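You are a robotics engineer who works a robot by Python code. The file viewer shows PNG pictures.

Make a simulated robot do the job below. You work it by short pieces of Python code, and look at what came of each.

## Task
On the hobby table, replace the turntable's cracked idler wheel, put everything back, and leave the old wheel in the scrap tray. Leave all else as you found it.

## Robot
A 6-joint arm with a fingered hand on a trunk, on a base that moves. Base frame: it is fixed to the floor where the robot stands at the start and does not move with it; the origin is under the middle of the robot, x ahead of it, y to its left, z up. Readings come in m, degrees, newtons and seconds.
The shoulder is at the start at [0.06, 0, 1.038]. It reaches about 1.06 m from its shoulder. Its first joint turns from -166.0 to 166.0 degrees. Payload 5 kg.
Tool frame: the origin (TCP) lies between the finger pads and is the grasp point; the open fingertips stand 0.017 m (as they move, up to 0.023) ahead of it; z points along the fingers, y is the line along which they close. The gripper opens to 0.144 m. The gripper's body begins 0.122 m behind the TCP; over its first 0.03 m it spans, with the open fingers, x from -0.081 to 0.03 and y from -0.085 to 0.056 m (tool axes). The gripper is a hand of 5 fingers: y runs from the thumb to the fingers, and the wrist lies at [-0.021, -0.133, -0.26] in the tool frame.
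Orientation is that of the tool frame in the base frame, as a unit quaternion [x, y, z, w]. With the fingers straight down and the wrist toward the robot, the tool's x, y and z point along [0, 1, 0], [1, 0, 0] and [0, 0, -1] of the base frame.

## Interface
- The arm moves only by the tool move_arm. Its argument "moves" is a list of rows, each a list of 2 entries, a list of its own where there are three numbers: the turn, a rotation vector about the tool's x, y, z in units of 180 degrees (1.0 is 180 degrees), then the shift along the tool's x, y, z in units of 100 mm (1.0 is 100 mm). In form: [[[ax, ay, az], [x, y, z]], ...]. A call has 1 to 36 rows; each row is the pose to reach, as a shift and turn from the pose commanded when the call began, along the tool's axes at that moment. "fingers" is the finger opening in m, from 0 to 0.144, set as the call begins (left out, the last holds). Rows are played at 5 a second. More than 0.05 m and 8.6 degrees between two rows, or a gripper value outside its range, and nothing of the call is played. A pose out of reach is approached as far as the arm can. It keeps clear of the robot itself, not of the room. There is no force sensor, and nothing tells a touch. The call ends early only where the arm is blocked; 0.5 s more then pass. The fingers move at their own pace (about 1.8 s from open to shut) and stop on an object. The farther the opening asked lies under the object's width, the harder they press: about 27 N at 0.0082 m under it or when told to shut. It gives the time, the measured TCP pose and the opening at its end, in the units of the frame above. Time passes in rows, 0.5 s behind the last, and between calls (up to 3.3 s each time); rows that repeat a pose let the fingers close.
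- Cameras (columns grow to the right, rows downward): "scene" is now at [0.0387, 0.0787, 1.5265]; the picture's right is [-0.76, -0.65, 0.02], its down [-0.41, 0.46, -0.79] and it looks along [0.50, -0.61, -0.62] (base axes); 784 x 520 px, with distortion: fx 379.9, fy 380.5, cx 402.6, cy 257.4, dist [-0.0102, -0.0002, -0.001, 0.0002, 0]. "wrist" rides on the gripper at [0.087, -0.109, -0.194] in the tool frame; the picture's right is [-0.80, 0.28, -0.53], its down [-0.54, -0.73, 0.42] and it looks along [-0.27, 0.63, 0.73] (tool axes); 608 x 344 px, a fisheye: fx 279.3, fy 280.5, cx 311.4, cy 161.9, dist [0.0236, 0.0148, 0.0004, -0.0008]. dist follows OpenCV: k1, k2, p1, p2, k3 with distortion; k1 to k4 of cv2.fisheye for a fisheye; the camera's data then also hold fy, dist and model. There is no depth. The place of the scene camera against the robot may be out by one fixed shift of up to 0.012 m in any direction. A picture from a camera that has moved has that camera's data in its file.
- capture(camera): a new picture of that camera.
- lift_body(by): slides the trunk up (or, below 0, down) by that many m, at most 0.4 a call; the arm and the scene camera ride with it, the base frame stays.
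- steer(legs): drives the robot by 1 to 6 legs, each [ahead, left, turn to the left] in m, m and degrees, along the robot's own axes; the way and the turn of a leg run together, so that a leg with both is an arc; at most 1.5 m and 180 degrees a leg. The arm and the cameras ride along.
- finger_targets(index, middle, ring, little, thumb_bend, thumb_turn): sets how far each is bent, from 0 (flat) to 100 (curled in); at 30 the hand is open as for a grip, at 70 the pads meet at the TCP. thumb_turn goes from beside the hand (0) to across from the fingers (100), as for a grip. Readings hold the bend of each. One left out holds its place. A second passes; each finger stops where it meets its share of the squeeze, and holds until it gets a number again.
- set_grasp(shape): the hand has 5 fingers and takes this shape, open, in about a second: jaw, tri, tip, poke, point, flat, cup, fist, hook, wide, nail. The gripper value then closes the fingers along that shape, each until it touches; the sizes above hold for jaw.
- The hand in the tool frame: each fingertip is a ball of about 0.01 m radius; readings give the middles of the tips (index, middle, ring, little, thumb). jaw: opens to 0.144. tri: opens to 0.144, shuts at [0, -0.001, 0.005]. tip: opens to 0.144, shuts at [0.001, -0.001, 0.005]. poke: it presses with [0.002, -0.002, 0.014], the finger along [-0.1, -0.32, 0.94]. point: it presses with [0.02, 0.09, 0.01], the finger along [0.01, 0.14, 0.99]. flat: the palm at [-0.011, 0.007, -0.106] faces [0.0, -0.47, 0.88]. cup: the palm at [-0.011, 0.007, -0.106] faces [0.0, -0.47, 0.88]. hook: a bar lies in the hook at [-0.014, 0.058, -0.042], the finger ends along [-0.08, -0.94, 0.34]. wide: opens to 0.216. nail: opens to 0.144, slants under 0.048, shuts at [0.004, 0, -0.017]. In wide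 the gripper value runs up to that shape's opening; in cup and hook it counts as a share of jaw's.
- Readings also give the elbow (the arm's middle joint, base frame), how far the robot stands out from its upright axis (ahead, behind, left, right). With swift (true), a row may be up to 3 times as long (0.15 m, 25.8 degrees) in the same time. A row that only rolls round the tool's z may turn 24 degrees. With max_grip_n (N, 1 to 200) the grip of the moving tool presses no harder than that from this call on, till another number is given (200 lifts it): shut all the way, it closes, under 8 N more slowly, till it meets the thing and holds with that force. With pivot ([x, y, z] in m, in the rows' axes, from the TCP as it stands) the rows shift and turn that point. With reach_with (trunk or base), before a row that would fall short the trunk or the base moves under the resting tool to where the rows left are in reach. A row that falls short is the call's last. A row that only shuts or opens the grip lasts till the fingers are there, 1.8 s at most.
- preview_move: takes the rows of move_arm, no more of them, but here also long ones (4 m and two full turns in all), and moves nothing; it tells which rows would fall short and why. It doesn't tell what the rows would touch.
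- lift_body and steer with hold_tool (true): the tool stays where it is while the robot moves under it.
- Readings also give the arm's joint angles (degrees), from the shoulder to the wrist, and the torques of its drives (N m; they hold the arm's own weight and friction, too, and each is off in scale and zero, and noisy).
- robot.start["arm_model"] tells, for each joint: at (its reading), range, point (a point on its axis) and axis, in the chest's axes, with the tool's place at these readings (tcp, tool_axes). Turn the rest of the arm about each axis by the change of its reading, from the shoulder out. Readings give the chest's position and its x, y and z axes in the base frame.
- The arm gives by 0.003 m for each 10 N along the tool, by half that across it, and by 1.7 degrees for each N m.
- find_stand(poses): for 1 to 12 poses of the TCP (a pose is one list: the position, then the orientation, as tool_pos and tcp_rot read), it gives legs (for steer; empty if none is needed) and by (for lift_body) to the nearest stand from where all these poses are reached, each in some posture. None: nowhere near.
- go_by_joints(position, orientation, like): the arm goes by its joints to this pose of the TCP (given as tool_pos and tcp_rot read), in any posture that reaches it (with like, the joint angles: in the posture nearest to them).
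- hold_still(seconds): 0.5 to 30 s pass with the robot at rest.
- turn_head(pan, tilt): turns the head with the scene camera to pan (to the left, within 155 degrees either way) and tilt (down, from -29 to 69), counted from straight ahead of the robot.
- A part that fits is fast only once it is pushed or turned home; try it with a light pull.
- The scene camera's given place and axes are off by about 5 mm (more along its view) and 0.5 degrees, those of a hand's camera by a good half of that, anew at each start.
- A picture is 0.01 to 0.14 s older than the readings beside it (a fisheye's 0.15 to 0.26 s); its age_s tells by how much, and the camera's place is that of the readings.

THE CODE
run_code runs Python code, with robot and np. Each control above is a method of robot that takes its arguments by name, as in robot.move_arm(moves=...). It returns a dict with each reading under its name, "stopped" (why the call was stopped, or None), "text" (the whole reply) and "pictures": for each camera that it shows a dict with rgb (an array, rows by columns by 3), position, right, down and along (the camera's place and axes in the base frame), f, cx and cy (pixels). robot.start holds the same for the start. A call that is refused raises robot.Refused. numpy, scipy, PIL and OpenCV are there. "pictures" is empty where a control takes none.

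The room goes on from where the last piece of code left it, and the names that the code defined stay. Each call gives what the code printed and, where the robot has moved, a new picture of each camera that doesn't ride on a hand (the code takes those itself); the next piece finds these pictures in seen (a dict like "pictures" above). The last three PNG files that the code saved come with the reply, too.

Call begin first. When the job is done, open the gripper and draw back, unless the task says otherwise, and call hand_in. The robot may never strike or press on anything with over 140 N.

Request:
begin()

```text
The code runs in /workdir/runs/start0.
time_s: 0.0
tool_pos: [0.0966, -0.4636, 1.0173]
tcp_rot: [0.708, 0.707, 0.0, 0.001]
width: 0.1435
shape: jaw
bend: [30.0, 30.0, 30.0, 30.0, 30.0, 97.0]
fingertips: [[0.0087, 0.0812, 0.0043], [-0.0154, 0.0817, 0.0052], [-0.0389, 0.0824, -0.0001], [-0.0614, 0.0797, -0.0261], [0.0, -0.0826, 0.0033]]
joint angles: [104.5, 10.2, 0.0, 100.3, 7.0, 99.1, -144.3]
joint torques: [-0.14, -22.27, -1.8, -13.35, 2.09, 2.08, -0.24]
elbow: [0.0333, -0.0956, 1.3819]
trunk travel left (down, up): [-0.447, 0.143]
robot x, y, heading: [0.0006, 0.002, -0.4]
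stands out: [0.325, 0.318, 0.319, 0.552]
chest position: [0.0242, -0.0012, 1.0412]
chest axes: [[0.9997, 0.0, -0.0228], [0.0, 1.0, 0.0009], [0.0228, -0.0009, 0.9997]]
head pan, tilt: [-49.7, 37.2]
at 0 s; pictures: scene
```

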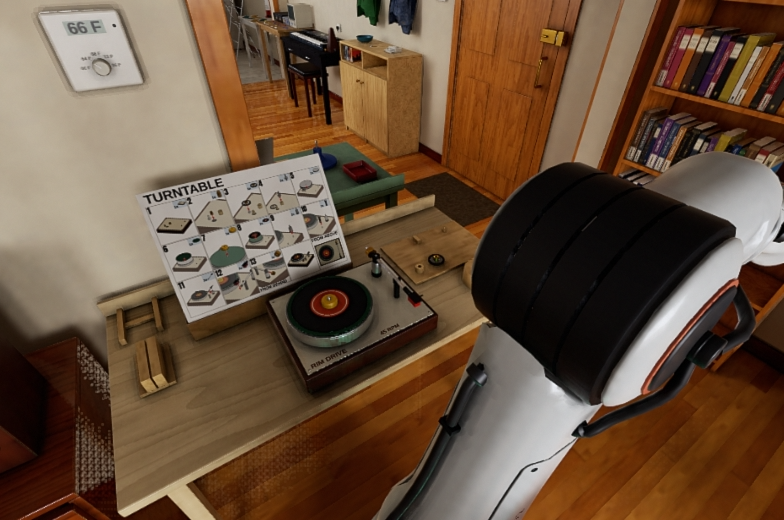

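```python
import numpy as np, cv2
from PIL import Image
s=robot.start
for k,v in s.items():
    if k!='pictures': print(k, v)
print(s['pictures'].keys())
for k,p in s['pictures'].items():
    print(k,{a:(b if a!='rgb' else b.shape) for a,b in p.items()})
r=robot.capture(camera='wrist')
print(r.keys())
p=r['pictures']['wrist']
print({a:(b if a!='rgb' else b.shape) for a,b in p.items()})
Image.fromarray(p['rgb']).save('w.png')
im=Image.fromarray(s['pictures']['scene']['rgb']).crop((120,140,370,340)).resize((1250,1000),Image.LANCZOS); im.save('c.png')
```

```text
stopped None
text time_s: 0.0
tool_pos: [0.0966, -0.4636, 1.0173]
tcp_rot: [0.708, 0.707, 0.0, 0.001]
width: 0.1435
shape: jaw
bend: [30.0, 30.0, 30.0, 30.0, 30.0, 97.0]
fingertips: [[0.0087, 0.0812, 0.0043], [-0.0154, 0.0817, 0.0052], [-0.0389, 0.0824, -0.0001], [-0.0614, 0.0797, -0.0261], [0.0, -0.0826, 0.0033]]
joint angles: [104.5, 10.2, 0.0, 100.3, 7.0, 99.1, -144.3]
joint torques: [-0.14, -22.27, -1.8, -13.35, 2.09, 2.08, -0.24]
elbow: [0.0333, -0.0956, 1.3819]
trunk travel left (down, up): [-0.447, 0.143]
robot x, y, heading: [0.0006, 0.002, -0.4]
stands out: [0.325, 0.318, 0.319, 0.552]
chest position: [0.0242, -0.0012, 1.0412]
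chest axes: [[0.9997, 0.0, -0.0228], [0.0, 1.0, 0.0009], [0.0228, -0.0009, 0.9997]]
head pan, tilt: [-49.7, 37.2]
time_s 0.0
tool_pos [0.0966, -0.4636, 1.0173]
tcp_rot [0.708, 0.707, 0.0, 0.001]
width 0.1435
shape jaw
bend [30.0, 30.0, 30.0, 30.0, 30.0, 97.0]
fingertips [[0.0087, 0.0812, 0.0043], [-0.0154, 0.0817, 0.0052], [-0.0389, 0.0824, -0.0001], [-0.0614, 0.0797, -0.0261], [0.0, -0.0826, 0.0033]]
joint angles [104.5, 10.2, 0.0, 100.3, 7.0, 99.1, -144.3]
joint torques [-0.14, -22.27, -1.8, -13.35, 2.09, 2.08, -0.24]
elbow [0.0333, -0.0956, 1.3819]
trunk travel left (down, up) [-0.447, 0.143]
robot x, y, heading [0.0006, 0.002, -0.4]
stands out [0.325, 0.318, 0.319, 0.552]
chest position [0.0242, -0.0012, 1.0412]
chest axes [[0.9997, 0.0, -0.0228], [0.0, 1.0, 0.0009], [0.0228, -0.0009, 0.9997]]
head pan, tilt [-49.7, 37.2]
arm_model {'at': [104.52, 10.18, 0.0, 100.3, 7.04, 99.06, -144.27], 'range': [[-164.0, 164.0], [-84.0, 118.0], [0.0, 0.0], [2.0, 147.0], [-164.0, 164.0], [-164.0, 164.0], [-172.0, 172.0]], 'point': [[0.0404, 0.0008, -0.1743], [0.0365, 0.0009, -0.0027], [0.0294, -0.0172, 0.1017], [0.0034, -0.0966, 0.338], [-0.0307, -0.2289, 0.3281], [-0.0939, -0.482, 0.2292], [-0.0492, -0.4824, 0.1754]], 'axis': [[0.0228, -0.0009, -0.9997], [0.9678, -0.2506, 0.0223], [0.0, 0.0, 0.0], [0.9678, -0.2506, 0.0223], [-0.2268, -0.9072, -0.3543], [0.7067, -0.705, -0.0589], [0.6388, -0.0048, -0.7694]], 'slides': [False, False, False, False, False, False, False], 'tcp': [0.0515, -0.4622, -0.0245], 'tool_axes': [[0.0025, 1.0, -0.0042], [0.9989, -0.0023, 0.0471], [0.0471, -0.0043, -0.9989]]}
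dict_keys(['scene', 'wrist'])
scene {'position': array([0.0387, 0.0787, 1.5265]), 'right': array([-0.7629, -0.6463,  0.0168]), 'down': array([-0.409 ,  0.4624, -0.7867]), 'along': array([ 0.5007, -0.6071, -0.6171]), 'f': 379.9, 'cx': 402.6, 'cy': 257.4, 'fy': 380.5, 'dist': array([-0.0102, -0.0002, -0.001 ,  0.0002,  0.    ]), 'model': 'radial', 'age_s': 0.107, 'rgb': (520, 784, 3)}
wrist {'position': array([-0.0108, -0.3751,  1.2108]), 'right': array([ 0.2822, -0.796 ,  0.5354]), 'down': array([-0.7265, -0.5418, -0.4227]), 'along': array([ 0.6266, -0.2696, -0.7312]), 'f': 279.3, 'cx': 311.4, 'cy': 161.9, 'fy': 280.5, 'dist': array([ 0.0236,  0.0148,  0.0004, -0.0008]), 'model': 'fisheye', 'age_s': 0.167, 'rgb': (344, 608, 3)}
dict_keys(['stopped', 'text', 'taken', 'pictures'])
{'position': array([-0.0108, -0.3751,  1.2108]), 'right': array([ 0.2822, -0.796 ,  0.5354]), 'down': array([-0.7265, -0.5418, -0.4227]), 'along': array([ 0.6266, -0.2696, -0.7312]), 'f': 279.3, 'cx': 311.4, 'cy': 161.9, 'fy': 280.5, 'dist': array([ 0.0236,  0.0148,  0.0004, -0.0008]), 'model': 'fisheye', 'age_s': 0.167, 'rgb': (344, 608, 3)}
at 0 s; pictures: w.png, c.png
```

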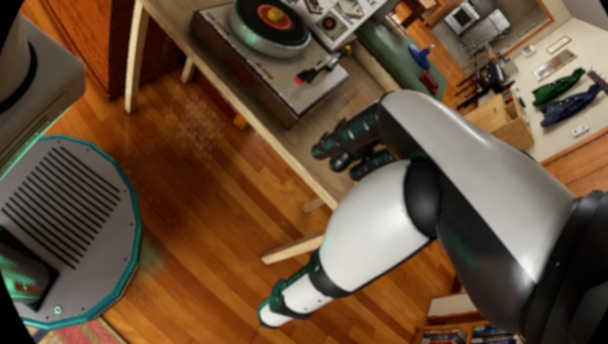

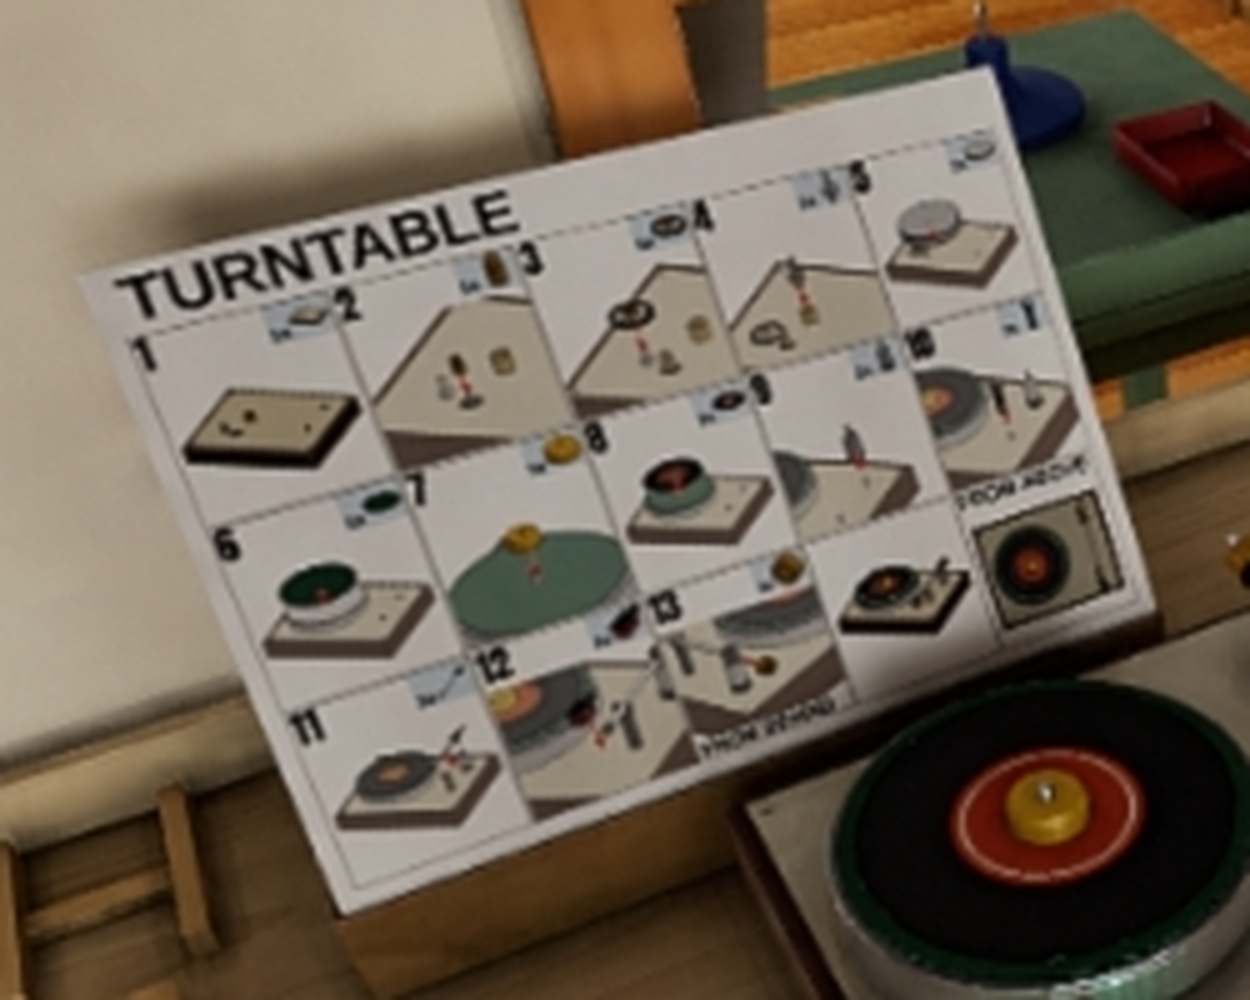

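```python
from scipy.spatial.transform import Rotation as Rot
np.set_printoptions(precision=4,suppress=True)
def Rc(p): return np.stack([p['right'],p['down'],p['along']],1)
def Kof(p): return np.array([[p['f'],0,p['cx']],[0,p.get('fy',p['f']),p['cy']],[0,0,1.]])
def ray(p,uv):
    uv=np.array(uv,float).reshape(-1,1,2)
    if p['model']=='fisheye': n=cv2.fisheye.undistortPoints(uv,Kof(p),np.array(p['dist'],float))
    else: n=cv2.undistortPoints(uv,Kof(p),np.array(p['dist'],float))
    n=n.reshape(-1,2); d=np.c_[n,np.ones(len(n))]@Rc(p).T
    d/=np.linalg.norm(d,axis=1)[:,None]
    return d[0] if len(d)==1 else d
def onz(p,uv,z):
    d=np.atleast_2d(ray(p,uv)); t=(z-p['position'][2])/d[:,2]
    o=p['position']+d*t[:,None]
    return o[0] if len(o)==1 else o
def proj(p,X):
    X=np.atleast_2d(np.array(X,float)); c=(X-p['position'])@Rc(p)
    if p['model']=='fisheye':
        r=np.hypot(c[:,0],c[:,1]); th=np.arctan2(r,c[:,2]); k=p['dist']
        td=th*(1+k[0]*th**2+k[1]*th**4+k[2]*th**6+k[3]*th**8)
        o=np.c_[p['f']*td*c[:,0]/np.maximum(r,1e-9)+p['cx'],p['fy']*td*c[:,1]/np.maximum(r,1e-9)+p['cy']]
    else:
        o,_=cv2.projectPoints(c,np.zeros(3),np.zeros(3),Kof(p),np.array(p['dist'],float)); o=o.reshape(-1,2)
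    return o[0] if len(o)==1 else o
def tri(obs):
    A=np.zeros((3,3));b=np.zeros(3)
    for p,uv in obs:
        d=ray(p,uv);M=np.eye(3)-np.outer(d,d);A+=M;b+=M@p['position']
    X=np.linalg.solve(A,b)
    return X,[np.round(proj(p,X)-np.array(uv),1).tolist() for p,uv in obs]
def crop(p,box,sc,name,grid=True,step=None,gamma=1.0):
    x0,y0,x1,y1=box
    rgb=p['rgb'] if isinstance(p,dict) else p
    if gamma!=1: rgb=(255*(rgb/255.)**gamma).astype(np.uint8)
    im=np.array(Image.fromarray(rgb).crop(box).resize(((x1-x0)*sc,(y1-y0)*sc),Image.BICUBIC))
    if grid:
        step=step or (10 if sc>=6 else 20 if sc>=3 else 50)
        for x in range((x0//step+1)*step,x1,step):
            X=int((x-x0+.5)*sc); cv2.line(im,(X,0),(X,8),(255,255,0),1); cv2.putText(im,str(x),(X-12,20),0,0.4,(255,255,0),1)
        for y in range((y0//step+1)*step,y1,step):
            Y=int((y-y0+.5)*sc); cv2.line(im,(0,Y),(8,Y),(255,255,0),1); cv2.putText(im,str(y),(10,Y+4),0,0.4,(255,255,0),1)
    if name: Image.fromarray(im).save(name)
    return im
def cap(c): return robot.capture(camera=c)['pictures'][c]
P0=s['pictures']['scene']
ims=[]
for pan,tilt in [(0,45),(-100,40),(60,40),(-35,50)]:
    r=robot.turn_head(pan=pan,tilt=tilt)
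    p=r['pictures'].get('scene') or cap('scene')
    ims.append(p)
Image.fromarray(np.vstack([np.hstack([ims[0]['rgb'],ims[1]['rgb']]),np.hstack([ims[2]['rgb'],ims[3]['rgb']])])).save('a.png')
for z in (0.7,0.75,0.8):
    print(z,onz(P0,[(120,513),(489,317),(100,305),(434,200),(329,298)],z))
```

```text
0.7 [[ 0.6037  0.2168  0.7   ]
 [ 0.3336 -0.6861  0.7   ]
 [ 1.2397  0.045   0.7   ]
 [ 0.869  -1.1355  0.7   ]
 [ 0.7485 -0.4286  0.7   ]]
0.75 [[ 0.5695  0.2085  0.75  ]
 [ 0.3158 -0.6398  0.75  ]
 [ 1.1671  0.047   0.75  ]
 [ 0.8188 -1.0621  0.75  ]
 [ 0.7055 -0.3979  0.75  ]]
0.8 [[ 0.5353  0.2001  0.8   ]
 [ 0.2979 -0.5936  0.8   ]
 [ 1.0944  0.0491  0.8   ]
 [ 0.7685 -0.9886  0.8   ]
 [ 0.6626 -0.3672  0.8   ]]
at 9 s; pictures: scene, a.png
```

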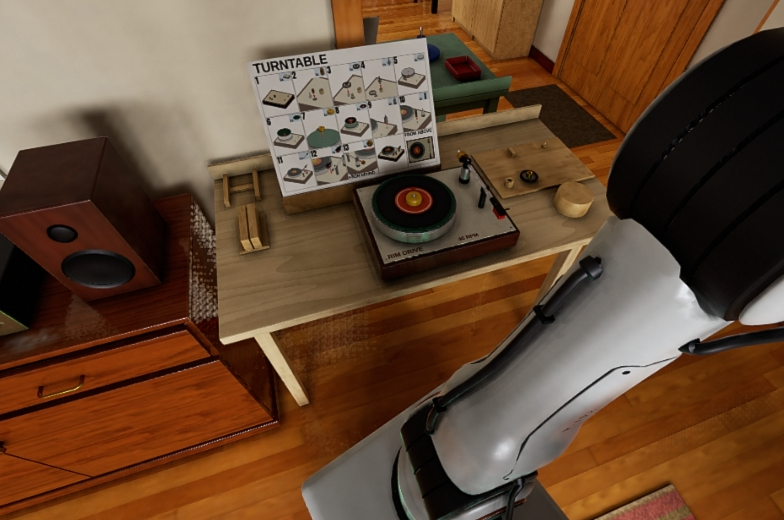

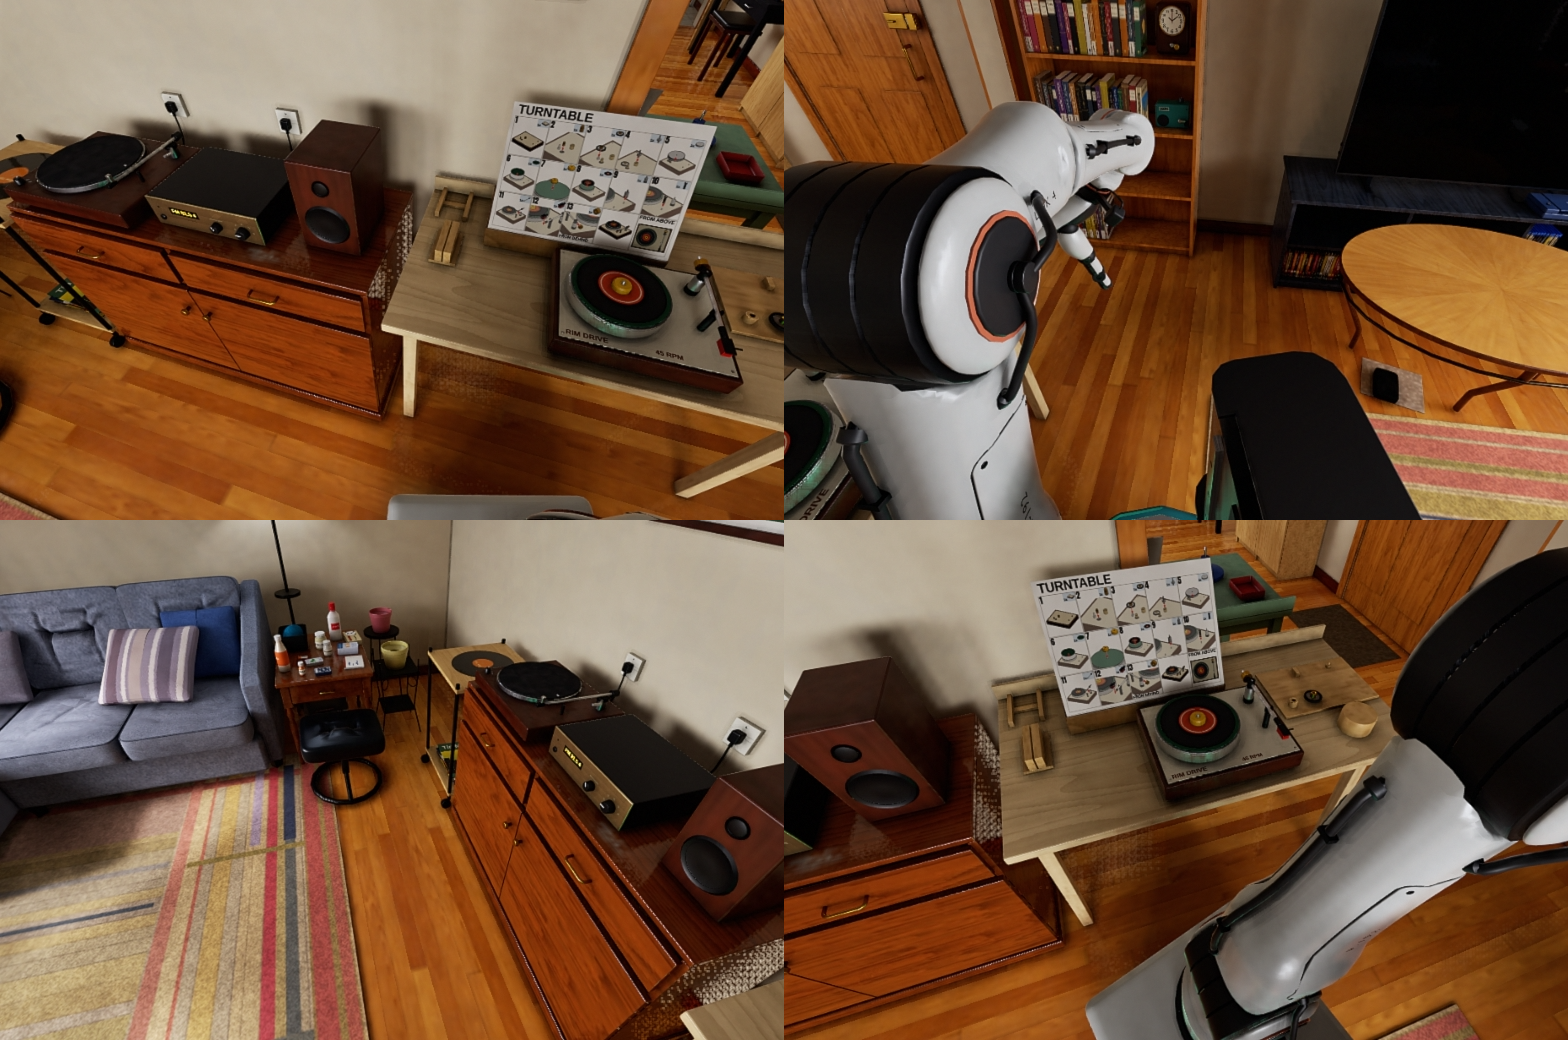

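```python
p=seen['scene']
crop(p,(340,110,620,290),5,'a.png')
crop(p,(390,10,540,130),7,'b.png')
crop(p,(195,140,315,270),7,'c.png')
print(p['position'])
```

```text
[0.0453 0.1046 1.5054]
at 9 s; pictures: a.png, b.png, c.png
```

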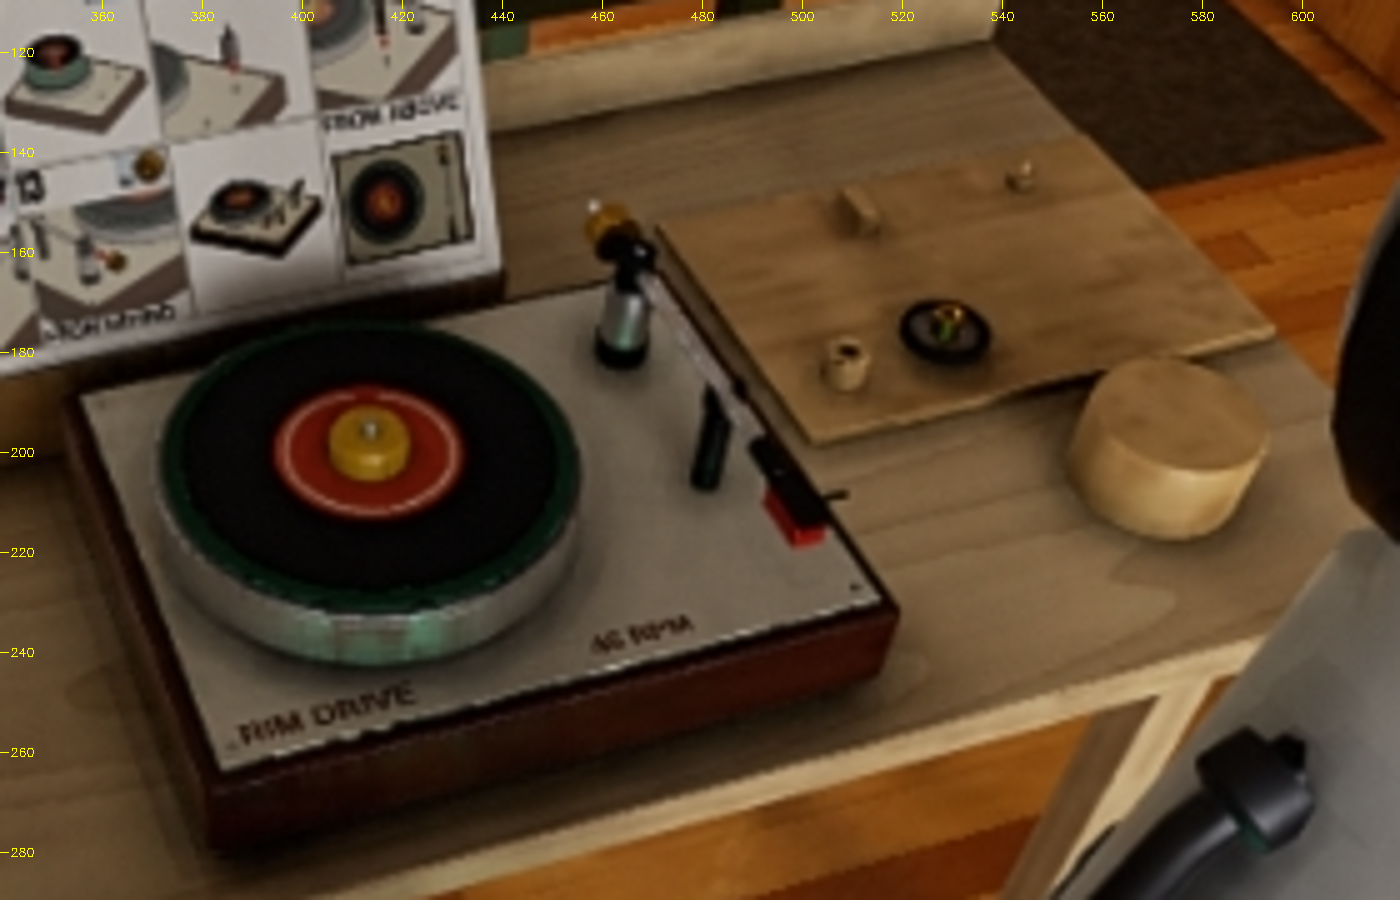

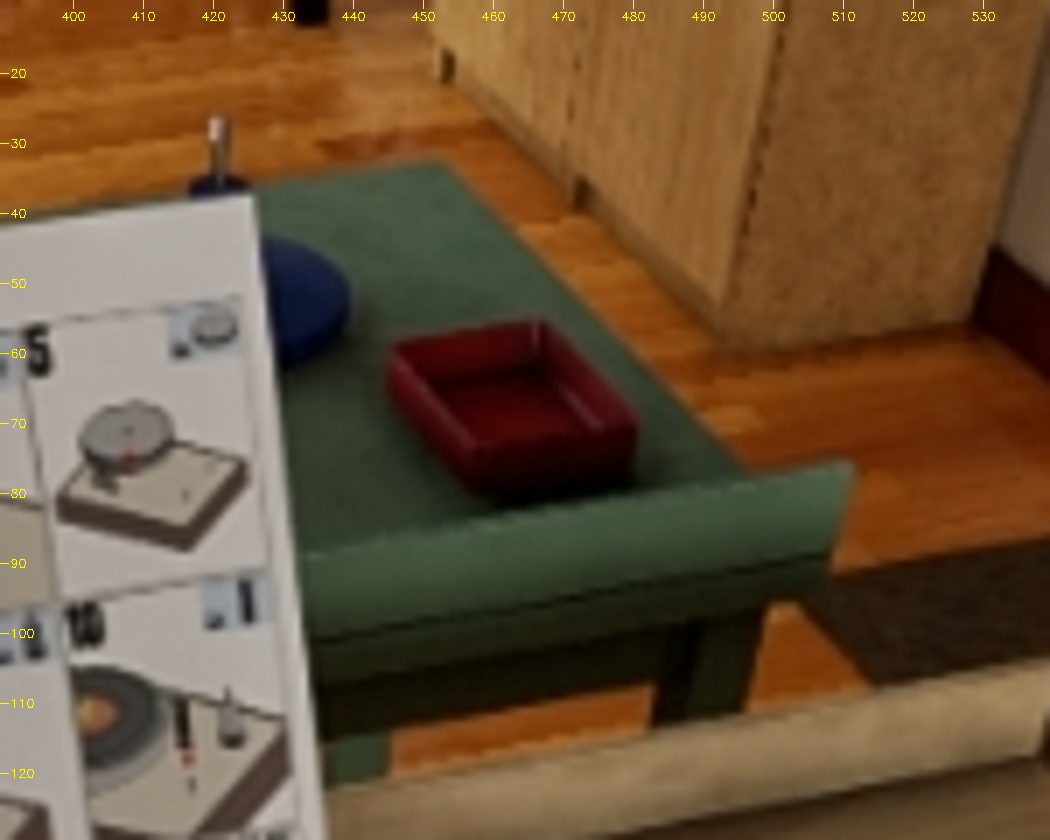

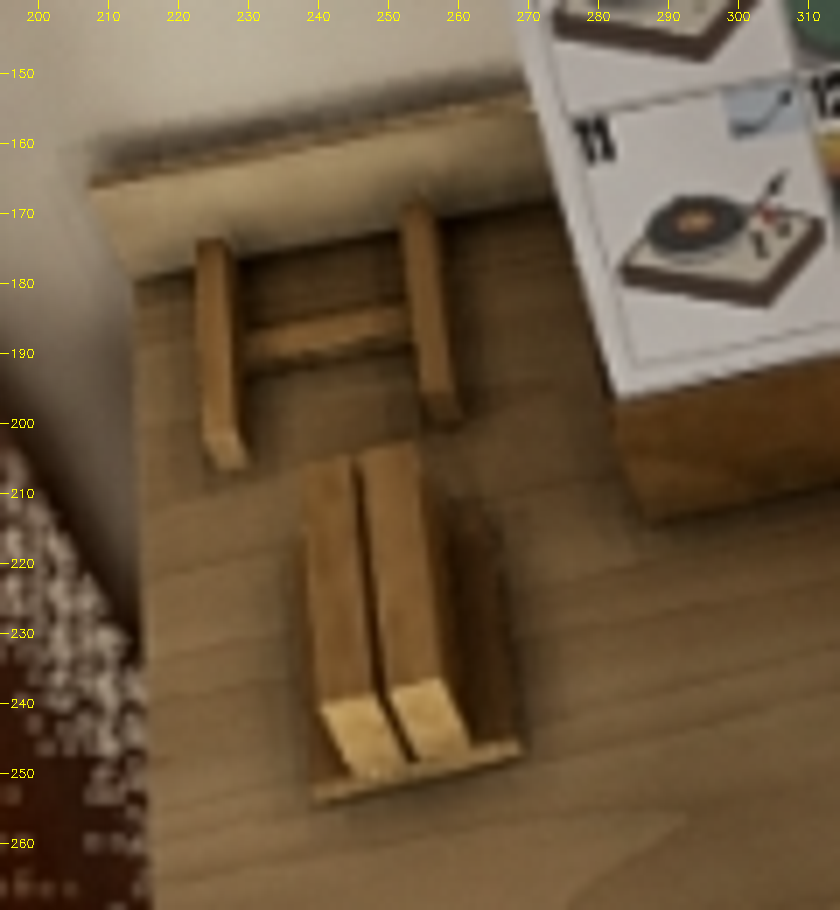

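```python
V={}
V['a']=seen['scene']
r=robot.lift_body(by=0.13); print(r['text'])
V['b']=cap('scene')
r=robot.lift_body(by=-0.30); 
r=robot.turn_head(pan=-30,tilt=35); print(r['text'])
V['c']=cap('scene')
Image.fromarray(V['b']['rgb']).save('a.png')
```

```text
time_s: 10.9
tool_pos: [0.0984, -0.4625, 1.1462]
tcp_rot: [0.708, 0.706, 0.0, 0.001]
width: 0.1435
shape: jaw
bend: [30.0, 30.0, 30.0, 30.0, 30.0, 97.0]
fingertips: [[0.0087, 0.0812, 0.0043], [-0.0154, 0.0817, 0.0052], [-0.0389, 0.0824, -0.0001], [-0.0614, 0.0797, -0.0261], [0.0, -0.0826, 0.0033]]
joint angles: [104.8, 10.1, 0.0, 100.2, 6.8, 99.4, -144.5]
joint torques: [-0.09, -22.54, -1.52, -13.47, 1.99, 2.14, -0.14]
elbow: [0.0345, -0.0997, 1.5063]
trunk travel left (down, up): [-0.577, 0.013]
robot x, y, heading: [0.0006, 0.002, -0.4]
stands out: [0.325, 0.318, 0.319, 0.552]
chest position: [0.0264, -0.0007, 1.1702]
chest axes: [[0.9997, 0.0, -0.0228], [0.0, 1.0, 0.0009], [0.0228, -0.0009, 0.9997]]
head pan, tilt: [-35.0, 50.1]
time_s: 16.2
tool_pos: [0.0962, -0.4628, 0.8464]
tcp_rot: [0.708, 0.706, 0.0, 0.002]
width: 0.1435
shape: jaw
bend: [30.0, 30.0, 30.0, 30.0, 30.0, 97.0]
fingertips: [[0.0087, 0.0812, 0.0043], [-0.0154, 0.0817, 0.0052], [-0.0389, 0.0824, -0.0001], [-0.0614, 0.0797, -0.0261], [0.0, -0.0826, 0.0033]]
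joint angles: [104.1, 9.9, 0.0, 100.7, 7.3, 98.6, -143.8]
joint torques: [-0.02, -22.16, -1.82, -13.4, 2.07, 2.05, -0.18]
elbow: [0.0362, -0.0954, 1.2094]
trunk travel left (down, up): [-0.277, 0.313]
robot x, y, heading: [0.0006, 0.002, -0.4]
stands out: [0.325, 0.318, 0.319, 0.551]
chest position: [0.0206, -0.0002, 0.8732]
chest axes: [[0.9997, 0.0, -0.0227], [0.0, 1.0, 0.0009], [0.0227, -0.0009, 0.9997]]
head pan, tilt: [-29.9, 35.0]
at 16 s; pictures: scene, a.png
```

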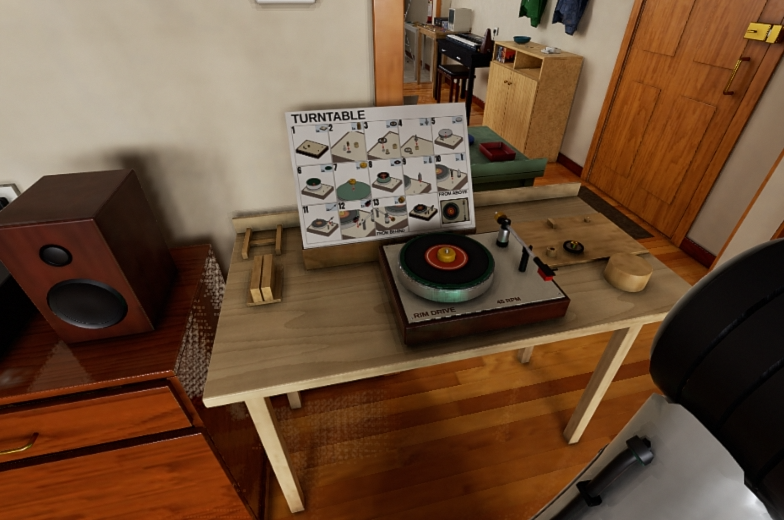

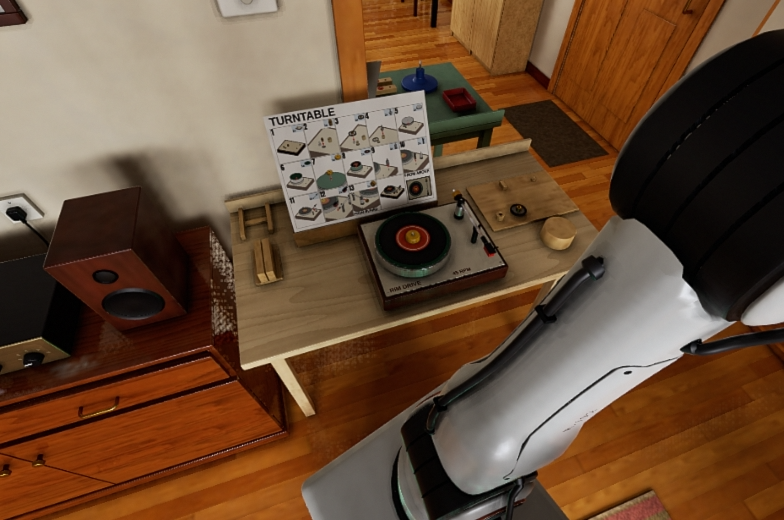

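```python
crop(V['c'],(370,190,690,350),4,'a.png')
crop(V['b'],(345,160,595,320),5,'b.png')
crop(V['b'],(350,40,520,150),7,'c.png')
```

```text
at 16 s; pictures: a.png, b.png, c.png
```

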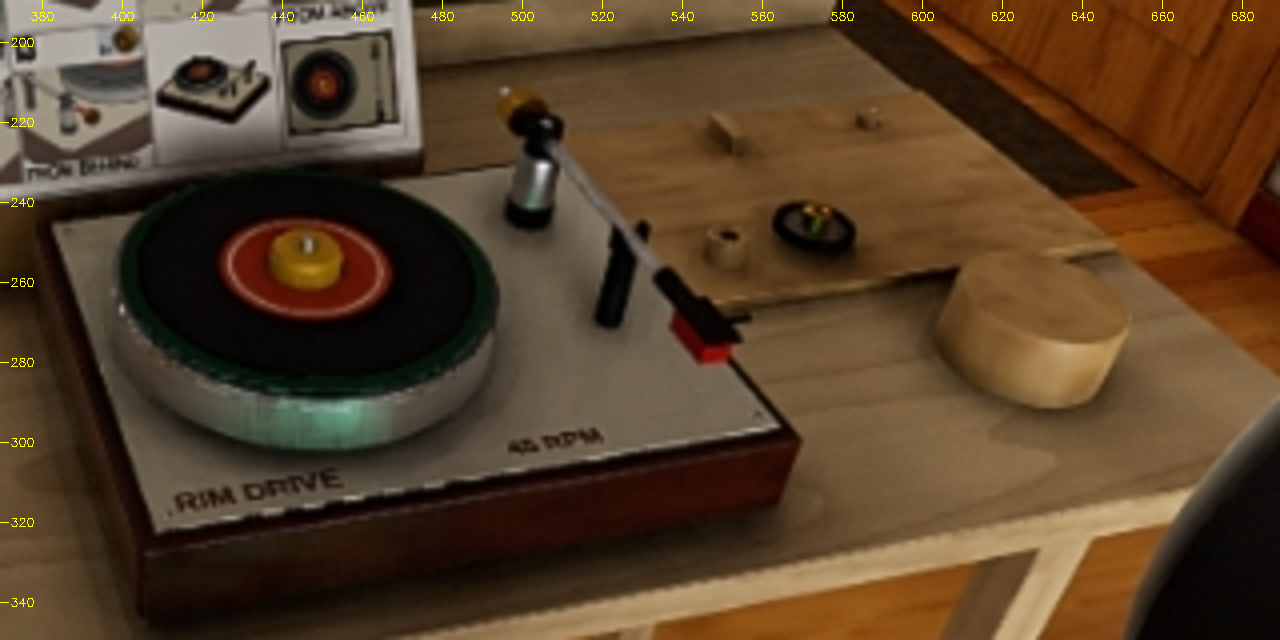

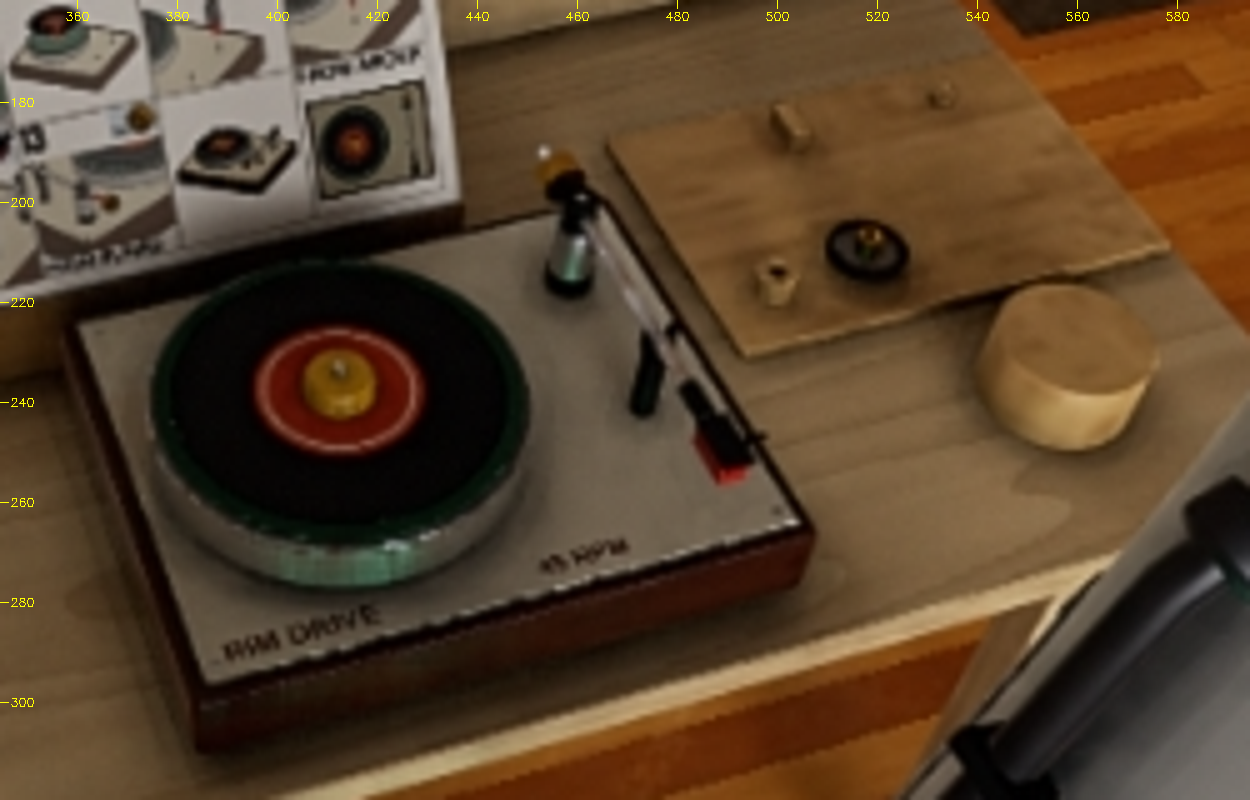

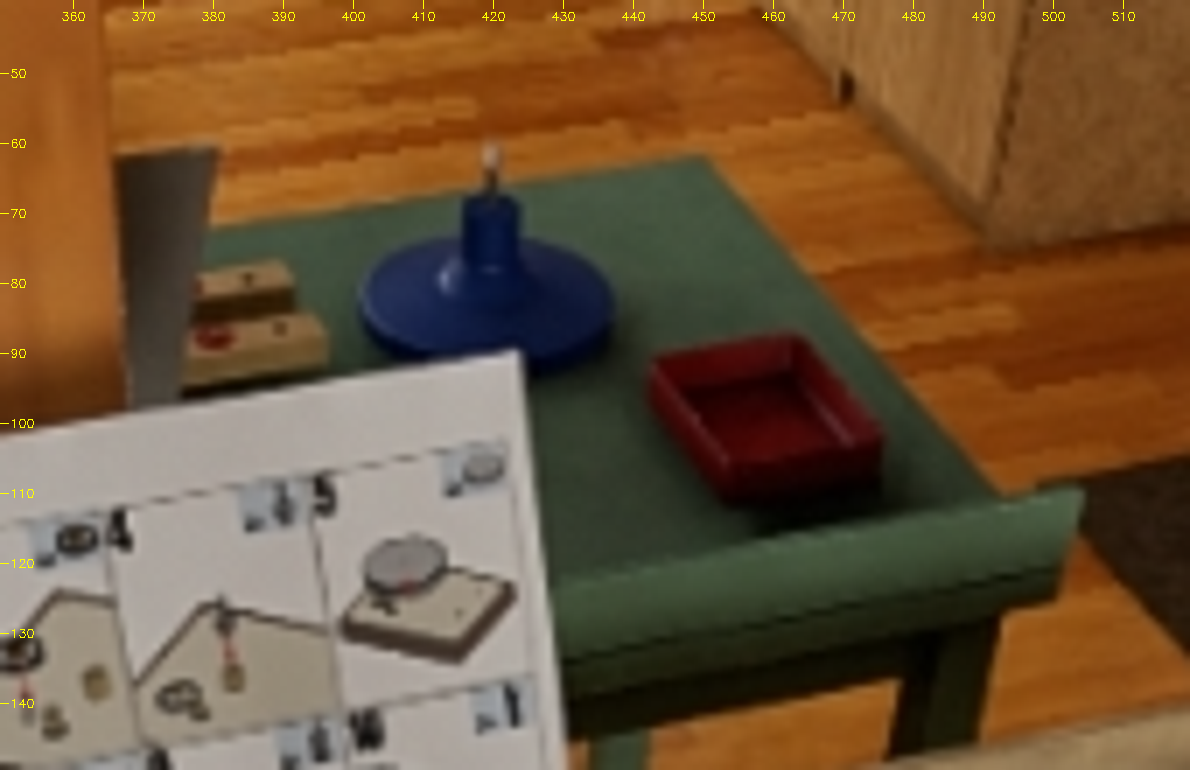

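```python
def cp(box0,sc,xy): return (box0[0]+xy[0]/sc-.5, box0[1]+xy[1]/sc-.5)
A=lambda xy:cp((340,110),5,xy); B=lambda xy:cp((345,160),5,xy); C=lambda xy:cp((370,190),4,xy)
pts={
'spindle':[(370,428),(339,367),(306,243)],
'deckFL':[(222,770),(207,682),(158,533)],
'deckFR':[(880,599),(800,522),(781,427)],
'deckBL':[(80,395),(76,324),(52,222)],
'plinthFLbot':[(210,853),(197,752),(140,622)],
'plinthFRbot':[(880,676),(800,586),(778,503)],
'wheelhub':[(950,315),(871,233),(818,210)],
'boardFR':[(1274,328),(1168,245),(1115,247)],
'sock':[(848,350),(778,268),(729,236)],
'block':[(1172,412),(1072,338),(1043,297)],
'cwtip':[(594,207),(544,152),(505,92)],
}
for k,(a,b,c) in pts.items():
    print(k,*tri([(V['a'],A(a)),(V['b'],B(b)),(V['c'],C(c))]))
A2=lambda xy:cp((390,10),7,xy); B2=lambda xy:cp((350,40),7,xy)
for k,a,b in [('pin',(219,120),(491,147)),('trayc1',(388,348),(650,356)),('trayc2',(540,320),(797,335)),('trayc3',(637,418),(885,432)),('gtcorner',(440,160),(705,156)),('rail',(852,462),(1083,487))]:
    print(k,*tri([(V['a'],A2(a)),(V['b'],B2(b))]))
print('tableFL',*tri([(V['a'],(220,337)),(V['b'],(241,365)),(V['c'],(203,399))]))
crop(V['c'],(280,95,480,255),7,'a.png',grid=False)
```

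```text
spindle [ 0.5825 -0.311   0.8975] [[-0.3, 0.0], [-0.2, -0.0], [0.5, 0.1]]
deckFL [ 0.4961 -0.1692  0.8288] [[-0.1, 0.1], [-0.2, -0.0], [0.3, 0.0]]
deckFR [ 0.3965 -0.4833  0.8378] [[0.1, 0.6], [0.0, -0.2], [-0.2, -0.4]]
deckBL [ 0.7283 -0.2336  0.8501] [[-0.2, 0.3], [-0.2, -0.1], [0.5, -0.1]]
plinthFLbot [ 0.4951 -0.16    0.7716] [[-0.0, 0.3], [-0.4, -0.1], [0.5, -0.1]]
plinthFRbot [ 0.384  -0.485   0.7926] [[-0.2, 0.4], [0.1, -0.2], [0.1, -0.2]]
wheelhub [ 0.5473 -0.702   0.8123] [[-0.1, 0.1], [0.1, 0.0], [-0.1, -0.1]]
boardFR [ 0.4464 -0.882   0.7856] [[-0.1, 1.0], [0.7, -0.2], [-0.8, -0.9]]
sock [ 0.5642 -0.6405  0.8026] [[0.1, 0.4], [0.1, -0.1], [-0.2, -0.2]]
block [ 0.4074 -0.7196  0.8293] [[0.7, 1.0], [0.3, -0.1], [-1.3, -0.9]]
cwtip [ 0.6458 -0.5022  0.9061] [[-0.1, 0.4], [-0.2, -0.2], [0.3, -0.1]]
pin [ 1.3492 -0.9039  0.9106] [[0.0, 0.0], [-0.0, 0.0]]
trayc1 [ 1.2422 -0.9521  0.8134] [[0.0, 0.0], [-0.0, 0.0]]
trayc2 [ 1.1731 -1.0047  0.8413] [[0.4, 0.0], [-0.3, 0.0]]
trayc3 [ 1.0817 -0.9981  0.8237] [[0.2, 0.0], [-0.2, 0.0]]
gtcorner [ 1.4427 -1.1601  0.8081] [[0.3, 0.0], [-0.3, 0.0]]
rail [ 0.9388 -1.0103  0.8535] [[0.2, 0.0], [-0.1, 0.0]]
tableFL [0.5515 0.2011 0.7866] [[-0.4, 1.6], [-0.9, 0.2], [2.1, -2.1]]
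at 16 s; pictures: a.png
```

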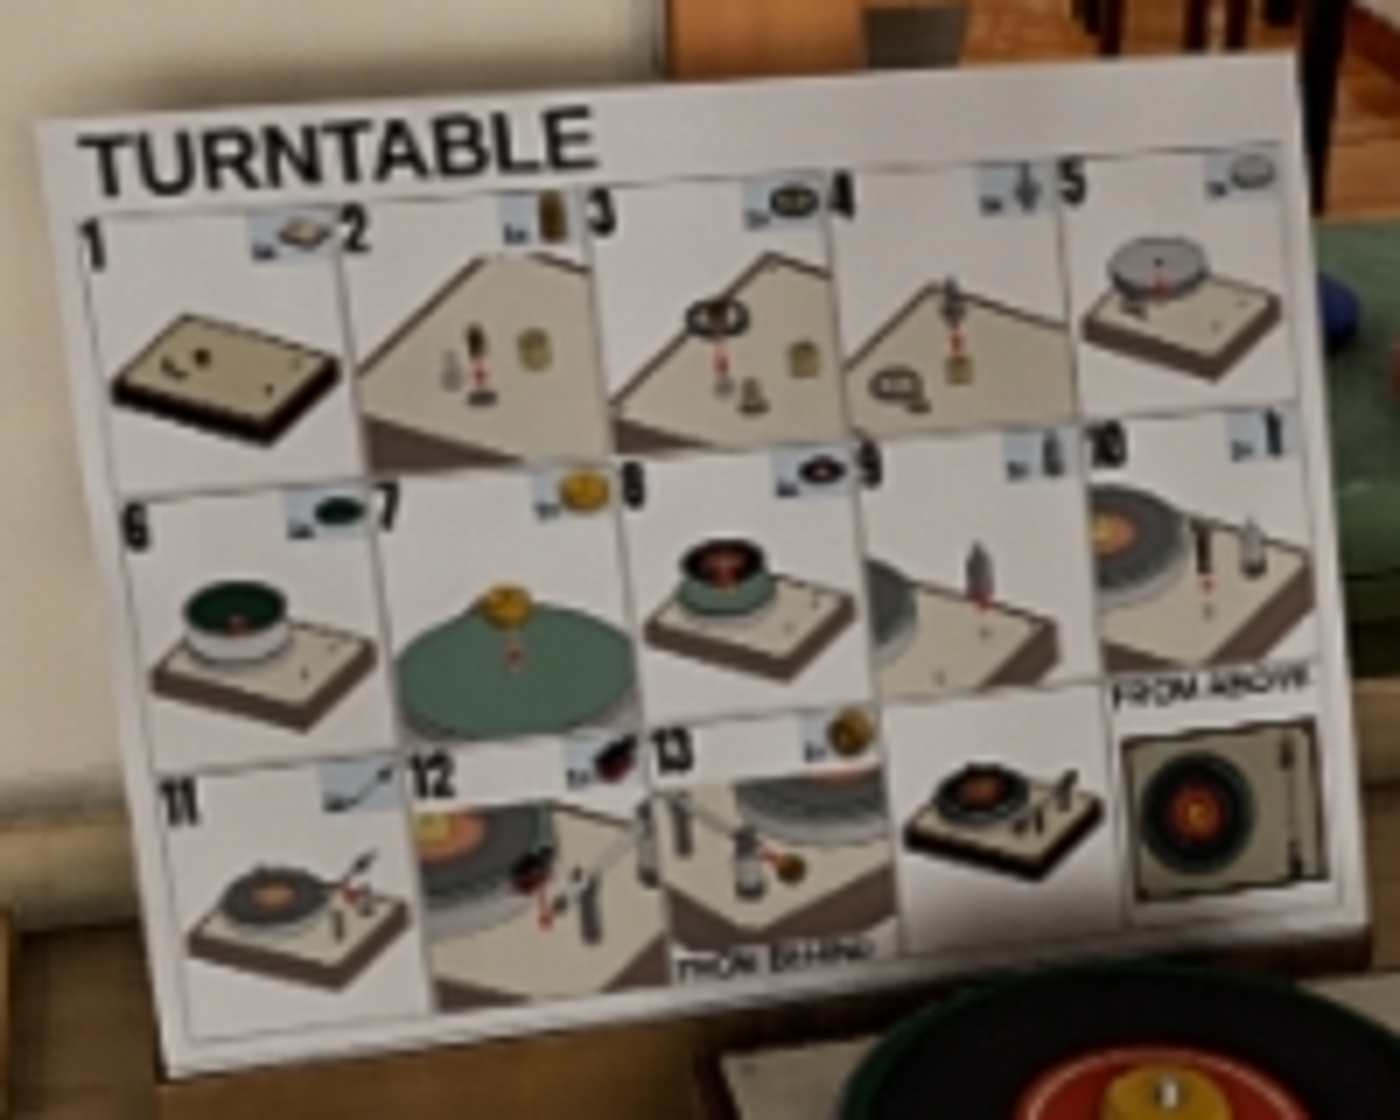

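```python
def T_of(r):
    return np.array(r['tool_pos']),Rot.from_quat(r['tcp_rot'])
r=robot.lift_body(by=0.28)
pos,R=T_of(r)
# swing the arm to the rear right by rotating about the base z
Rz=Rot.from_euler('z',-50,degrees=True)
tp=Rz.apply(pos-np.array([0.06,0,0]))+np.array([0.06,0,0]); 
r=robot.go_by_joints(position=tp.tolist(),orientation=(Rz*R).as_quat().tolist(),like=[154.5,10.2,0,100.3,7,99.1,-144.3])
print(r['text'])
r=robot.turn_head(pan=-60,tilt=35)
V['d']=cap('scene')
```

```text
time_s: 23.8
tool_pos: [-0.2699, -0.3275, 1.1274]
tcp_rot: [0.94, 0.342, -0.002, 0.002]
width: 0.1435
shape: jaw
bend: [30.0, 30.0, 30.0, 30.0, 30.0, 97.0]
fingertips: [[0.0087, 0.0812, 0.0043], [-0.0154, 0.0817, 0.0052], [-0.0389, 0.0824, -0.0001], [-0.0614, 0.0797, -0.0261], [0.0, -0.0826, 0.0033]]
joint angles: [153.0, 13.4, 0.0, 96.8, 6.8, 98.9, -142.4]
joint torques: [0.27, -23.07, -1.69, -13.32, 2.03, 2.17, -0.19]
elbow: [-0.0473, -0.0558, 1.4803]
trunk travel left (down, up): [-0.557, 0.033]
robot x, y, heading: [0.0006, 0.002, -0.4]
stands out: [0.325, 0.433, 0.319, 0.441]
chest position: [0.0255, 0.0003, 1.1484]
chest axes: [[0.9998, 0.0, -0.0217], [0.0, 1.0, 0.0004], [0.0217, -0.0004, 0.9998]]
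head pan, tilt: [-29.9, 35.0]
at 25 s; pictures: scene
```

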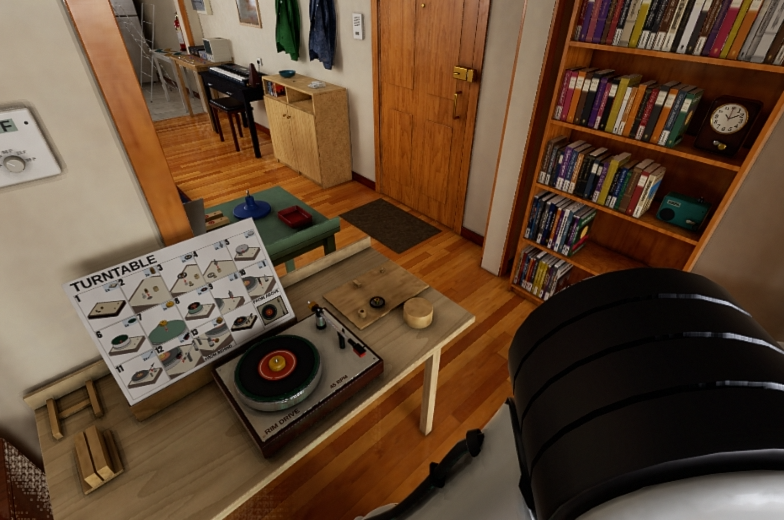

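```python
p=V['d']
for k,uv,z in [('jamb',(482,267),0),('jamb2',(497,276),0),('shelfL',(510,288),0),('doorR',(461,235),0),('doorL',(376,192),0),('cab1',(322,188),0),('cab2',(352,180),0),('cab3',(275,157),0),('mat',(397,253),0),('mat',(441,232),0),('mat',(338,216),0),
 ('tFR',(475,317),0.78),('tBR',(371,246),0.78),('leg',(425,435),0),('gBR',(340,225),0.78),('gFR',(279,186),0.78),('tray',(295,219),0.79),('piano',(258,157),0)]:
    print(k,onz(p,uv,z))
crop(p,(170,160,370,280),6,'a.png')
```

```text
jamb [ 0.5941 -2.1231  0.    ]
jamb2 [ 0.4671 -2.0786  0.    ]
shelfL [ 0.3496 -1.9986  0.    ]
doorR [ 0.8925 -2.4441  0.    ]
doorL [ 1.905  -2.7348  0.    ]
cab1 [ 2.4029 -2.5266  0.    ]
cab2 [ 2.2656 -2.8361  0.    ]
cab3 [ 3.3889 -2.8769  0.    ]
mat [ 1.2054 -1.9544  0.    ]
mat [ 1.0508 -2.4004  0.    ]
mat [ 1.9266 -2.1675  0.    ]
tFR [ 0.249 -0.815  0.78 ]
tBR [ 0.7583 -0.9789  0.78  ]
leg [ 0.3713 -0.7939  0.    ]
gBR [ 0.9651 -1.0446  0.78  ]
gFR [ 1.4738 -1.1917  0.78  ]
tray [ 1.1539 -0.9684  0.79  ]
piano [ 3.552  -2.7728  0.    ]
at 25 s; pictures: a.png
```

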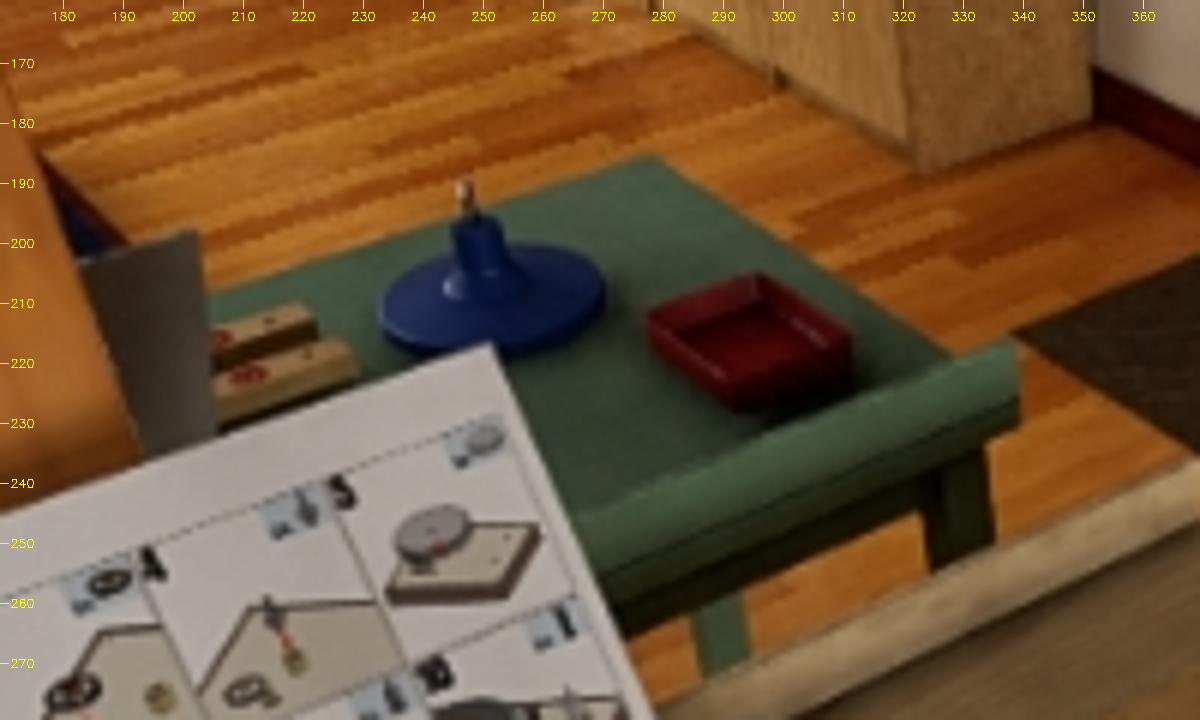

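```python
AM=robot.start['arm_model']
AT=np.array(AM['at']);PT=np.array(AM['point']);AX=np.array(AM['axis']);RG=np.array(AM['range'])
def fk(q,all=False):
    R=np.eye(3);t=np.zeros(3);pts=[];axs=[]
    for i in range(7):
        pts.append(R@PT[i]+t);axs.append(R@AX[i])
        if i==2: continue
        Ri=Rot.from_rotvec(AX[i]/np.linalg.norm(AX[i])*np.radians(q[i]-AT[i])).as_matrix()
        t=R@(PT[i]-Ri@PT[i])+t; R=R@Ri
    p=R@np.array(AM['tcp'])+t; Rt=R@np.array(AM['tool_axes']).T
    return (p,Rt,np.array(pts),np.array(axs)) if all else (p,Rt)
def chest(r): return np.array(r['chest position']),np.array(r['chest axes']).T
r=robot.hold_still(seconds=0.5)
cpos,cR=chest(r)
p_,R_=fk(r['joint angles'])
print(cR@p_+cpos,r['tool_pos'],Rot.from_matrix(cR@R_).as_quat(),r['tcp_rot'])
print(fk([0,0,0,0,0,0,0],True))
from scipy.optimize import least_squares
def ik(pos,R,q0,ch):
    cpos,cR=ch; idx=[0,1,3,4,5,6]
    def f(x):
        q=np.zeros(7);q[idx]=x;p,Rt=fk(q)
        return np.r_[(cR@p+cpos-pos),0.3*Rot.from_matrix((cR@Rt)@R.as_matrix().T).as_rotvec()]
    x0=np.clip(np.array(q0,float)[idx],RG[idx,0]+.01,RG[idx,1]-.01)
    s_=least_squares(f,x0,bounds=(RG[idx,0],RG[idx,1]),x_scale=50)
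    q=np.zeros(7);q[idx]=s_.x
    return q,np.linalg.norm(s_.fun)
TH=np.radians(-17); U=np.array([np.cos(TH),np.sin(TH),0]); Vv=np.array([-np.sin(TH),np.cos(TH),0])
def uv(p): p=np.array(p); return np.array([p[0]*U[0]+p[1]*U[1],p[0]*Vv[0]+p[1]*Vv[1]]+list(p[2:]))
def xy(u,v,z=0): return U*u+Vv*v+np.array([0,0,z])
r=robot.turn_head(pan=-120,tilt=45); a=cap('scene')
r=robot.turn_head(pan=155,tilt=45); b=cap('scene')
r=robot.turn_head(pan=-75,tilt=45)
Image.fromarray(np.hstack([a['rgb'],b['rgb']])).save('a.png')
```

```text
[-0.293  -0.3243  1.1173] [-0.2699, -0.3275, 1.1274] [0.9399 0.3414 0.009  0.0065] [0.94, 0.342, -0.002, 0.002]
(array([0.0627, 0.0232, 1.0501]), array([[ 0.0001, -0.8121,  0.5835],
       [ 1.    ,  0.0005,  0.0006],
       [-0.0008,  0.5835,  0.8121]]), array([[ 0.0404,  0.0008, -0.1743],
       [ 0.0365,  0.001 , -0.0027],
       [ 0.0341,  0.0011,  0.1035],
       [ 0.0676,  0.0013,  0.3519],
       [ 0.0254,  0.0013,  0.4822],
       [ 0.0191,  0.0016,  0.7611],
       [ 0.0175,  0.0018,  0.831 ]]), array([[ 0.0228, -0.0009, -0.9997],
       [-0.0001,  1.    , -0.0009],
       [ 0.    ,  0.    ,  0.    ],
       [-0.0001,  1.    , -0.0009],
       [-0.0228,  0.0008,  0.9997],
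       [-0.0114,  0.8663,  0.4993],
       [-0.0228,  0.0008,  0.9998]]))
at 35 s; pictures: scene, a.png
```

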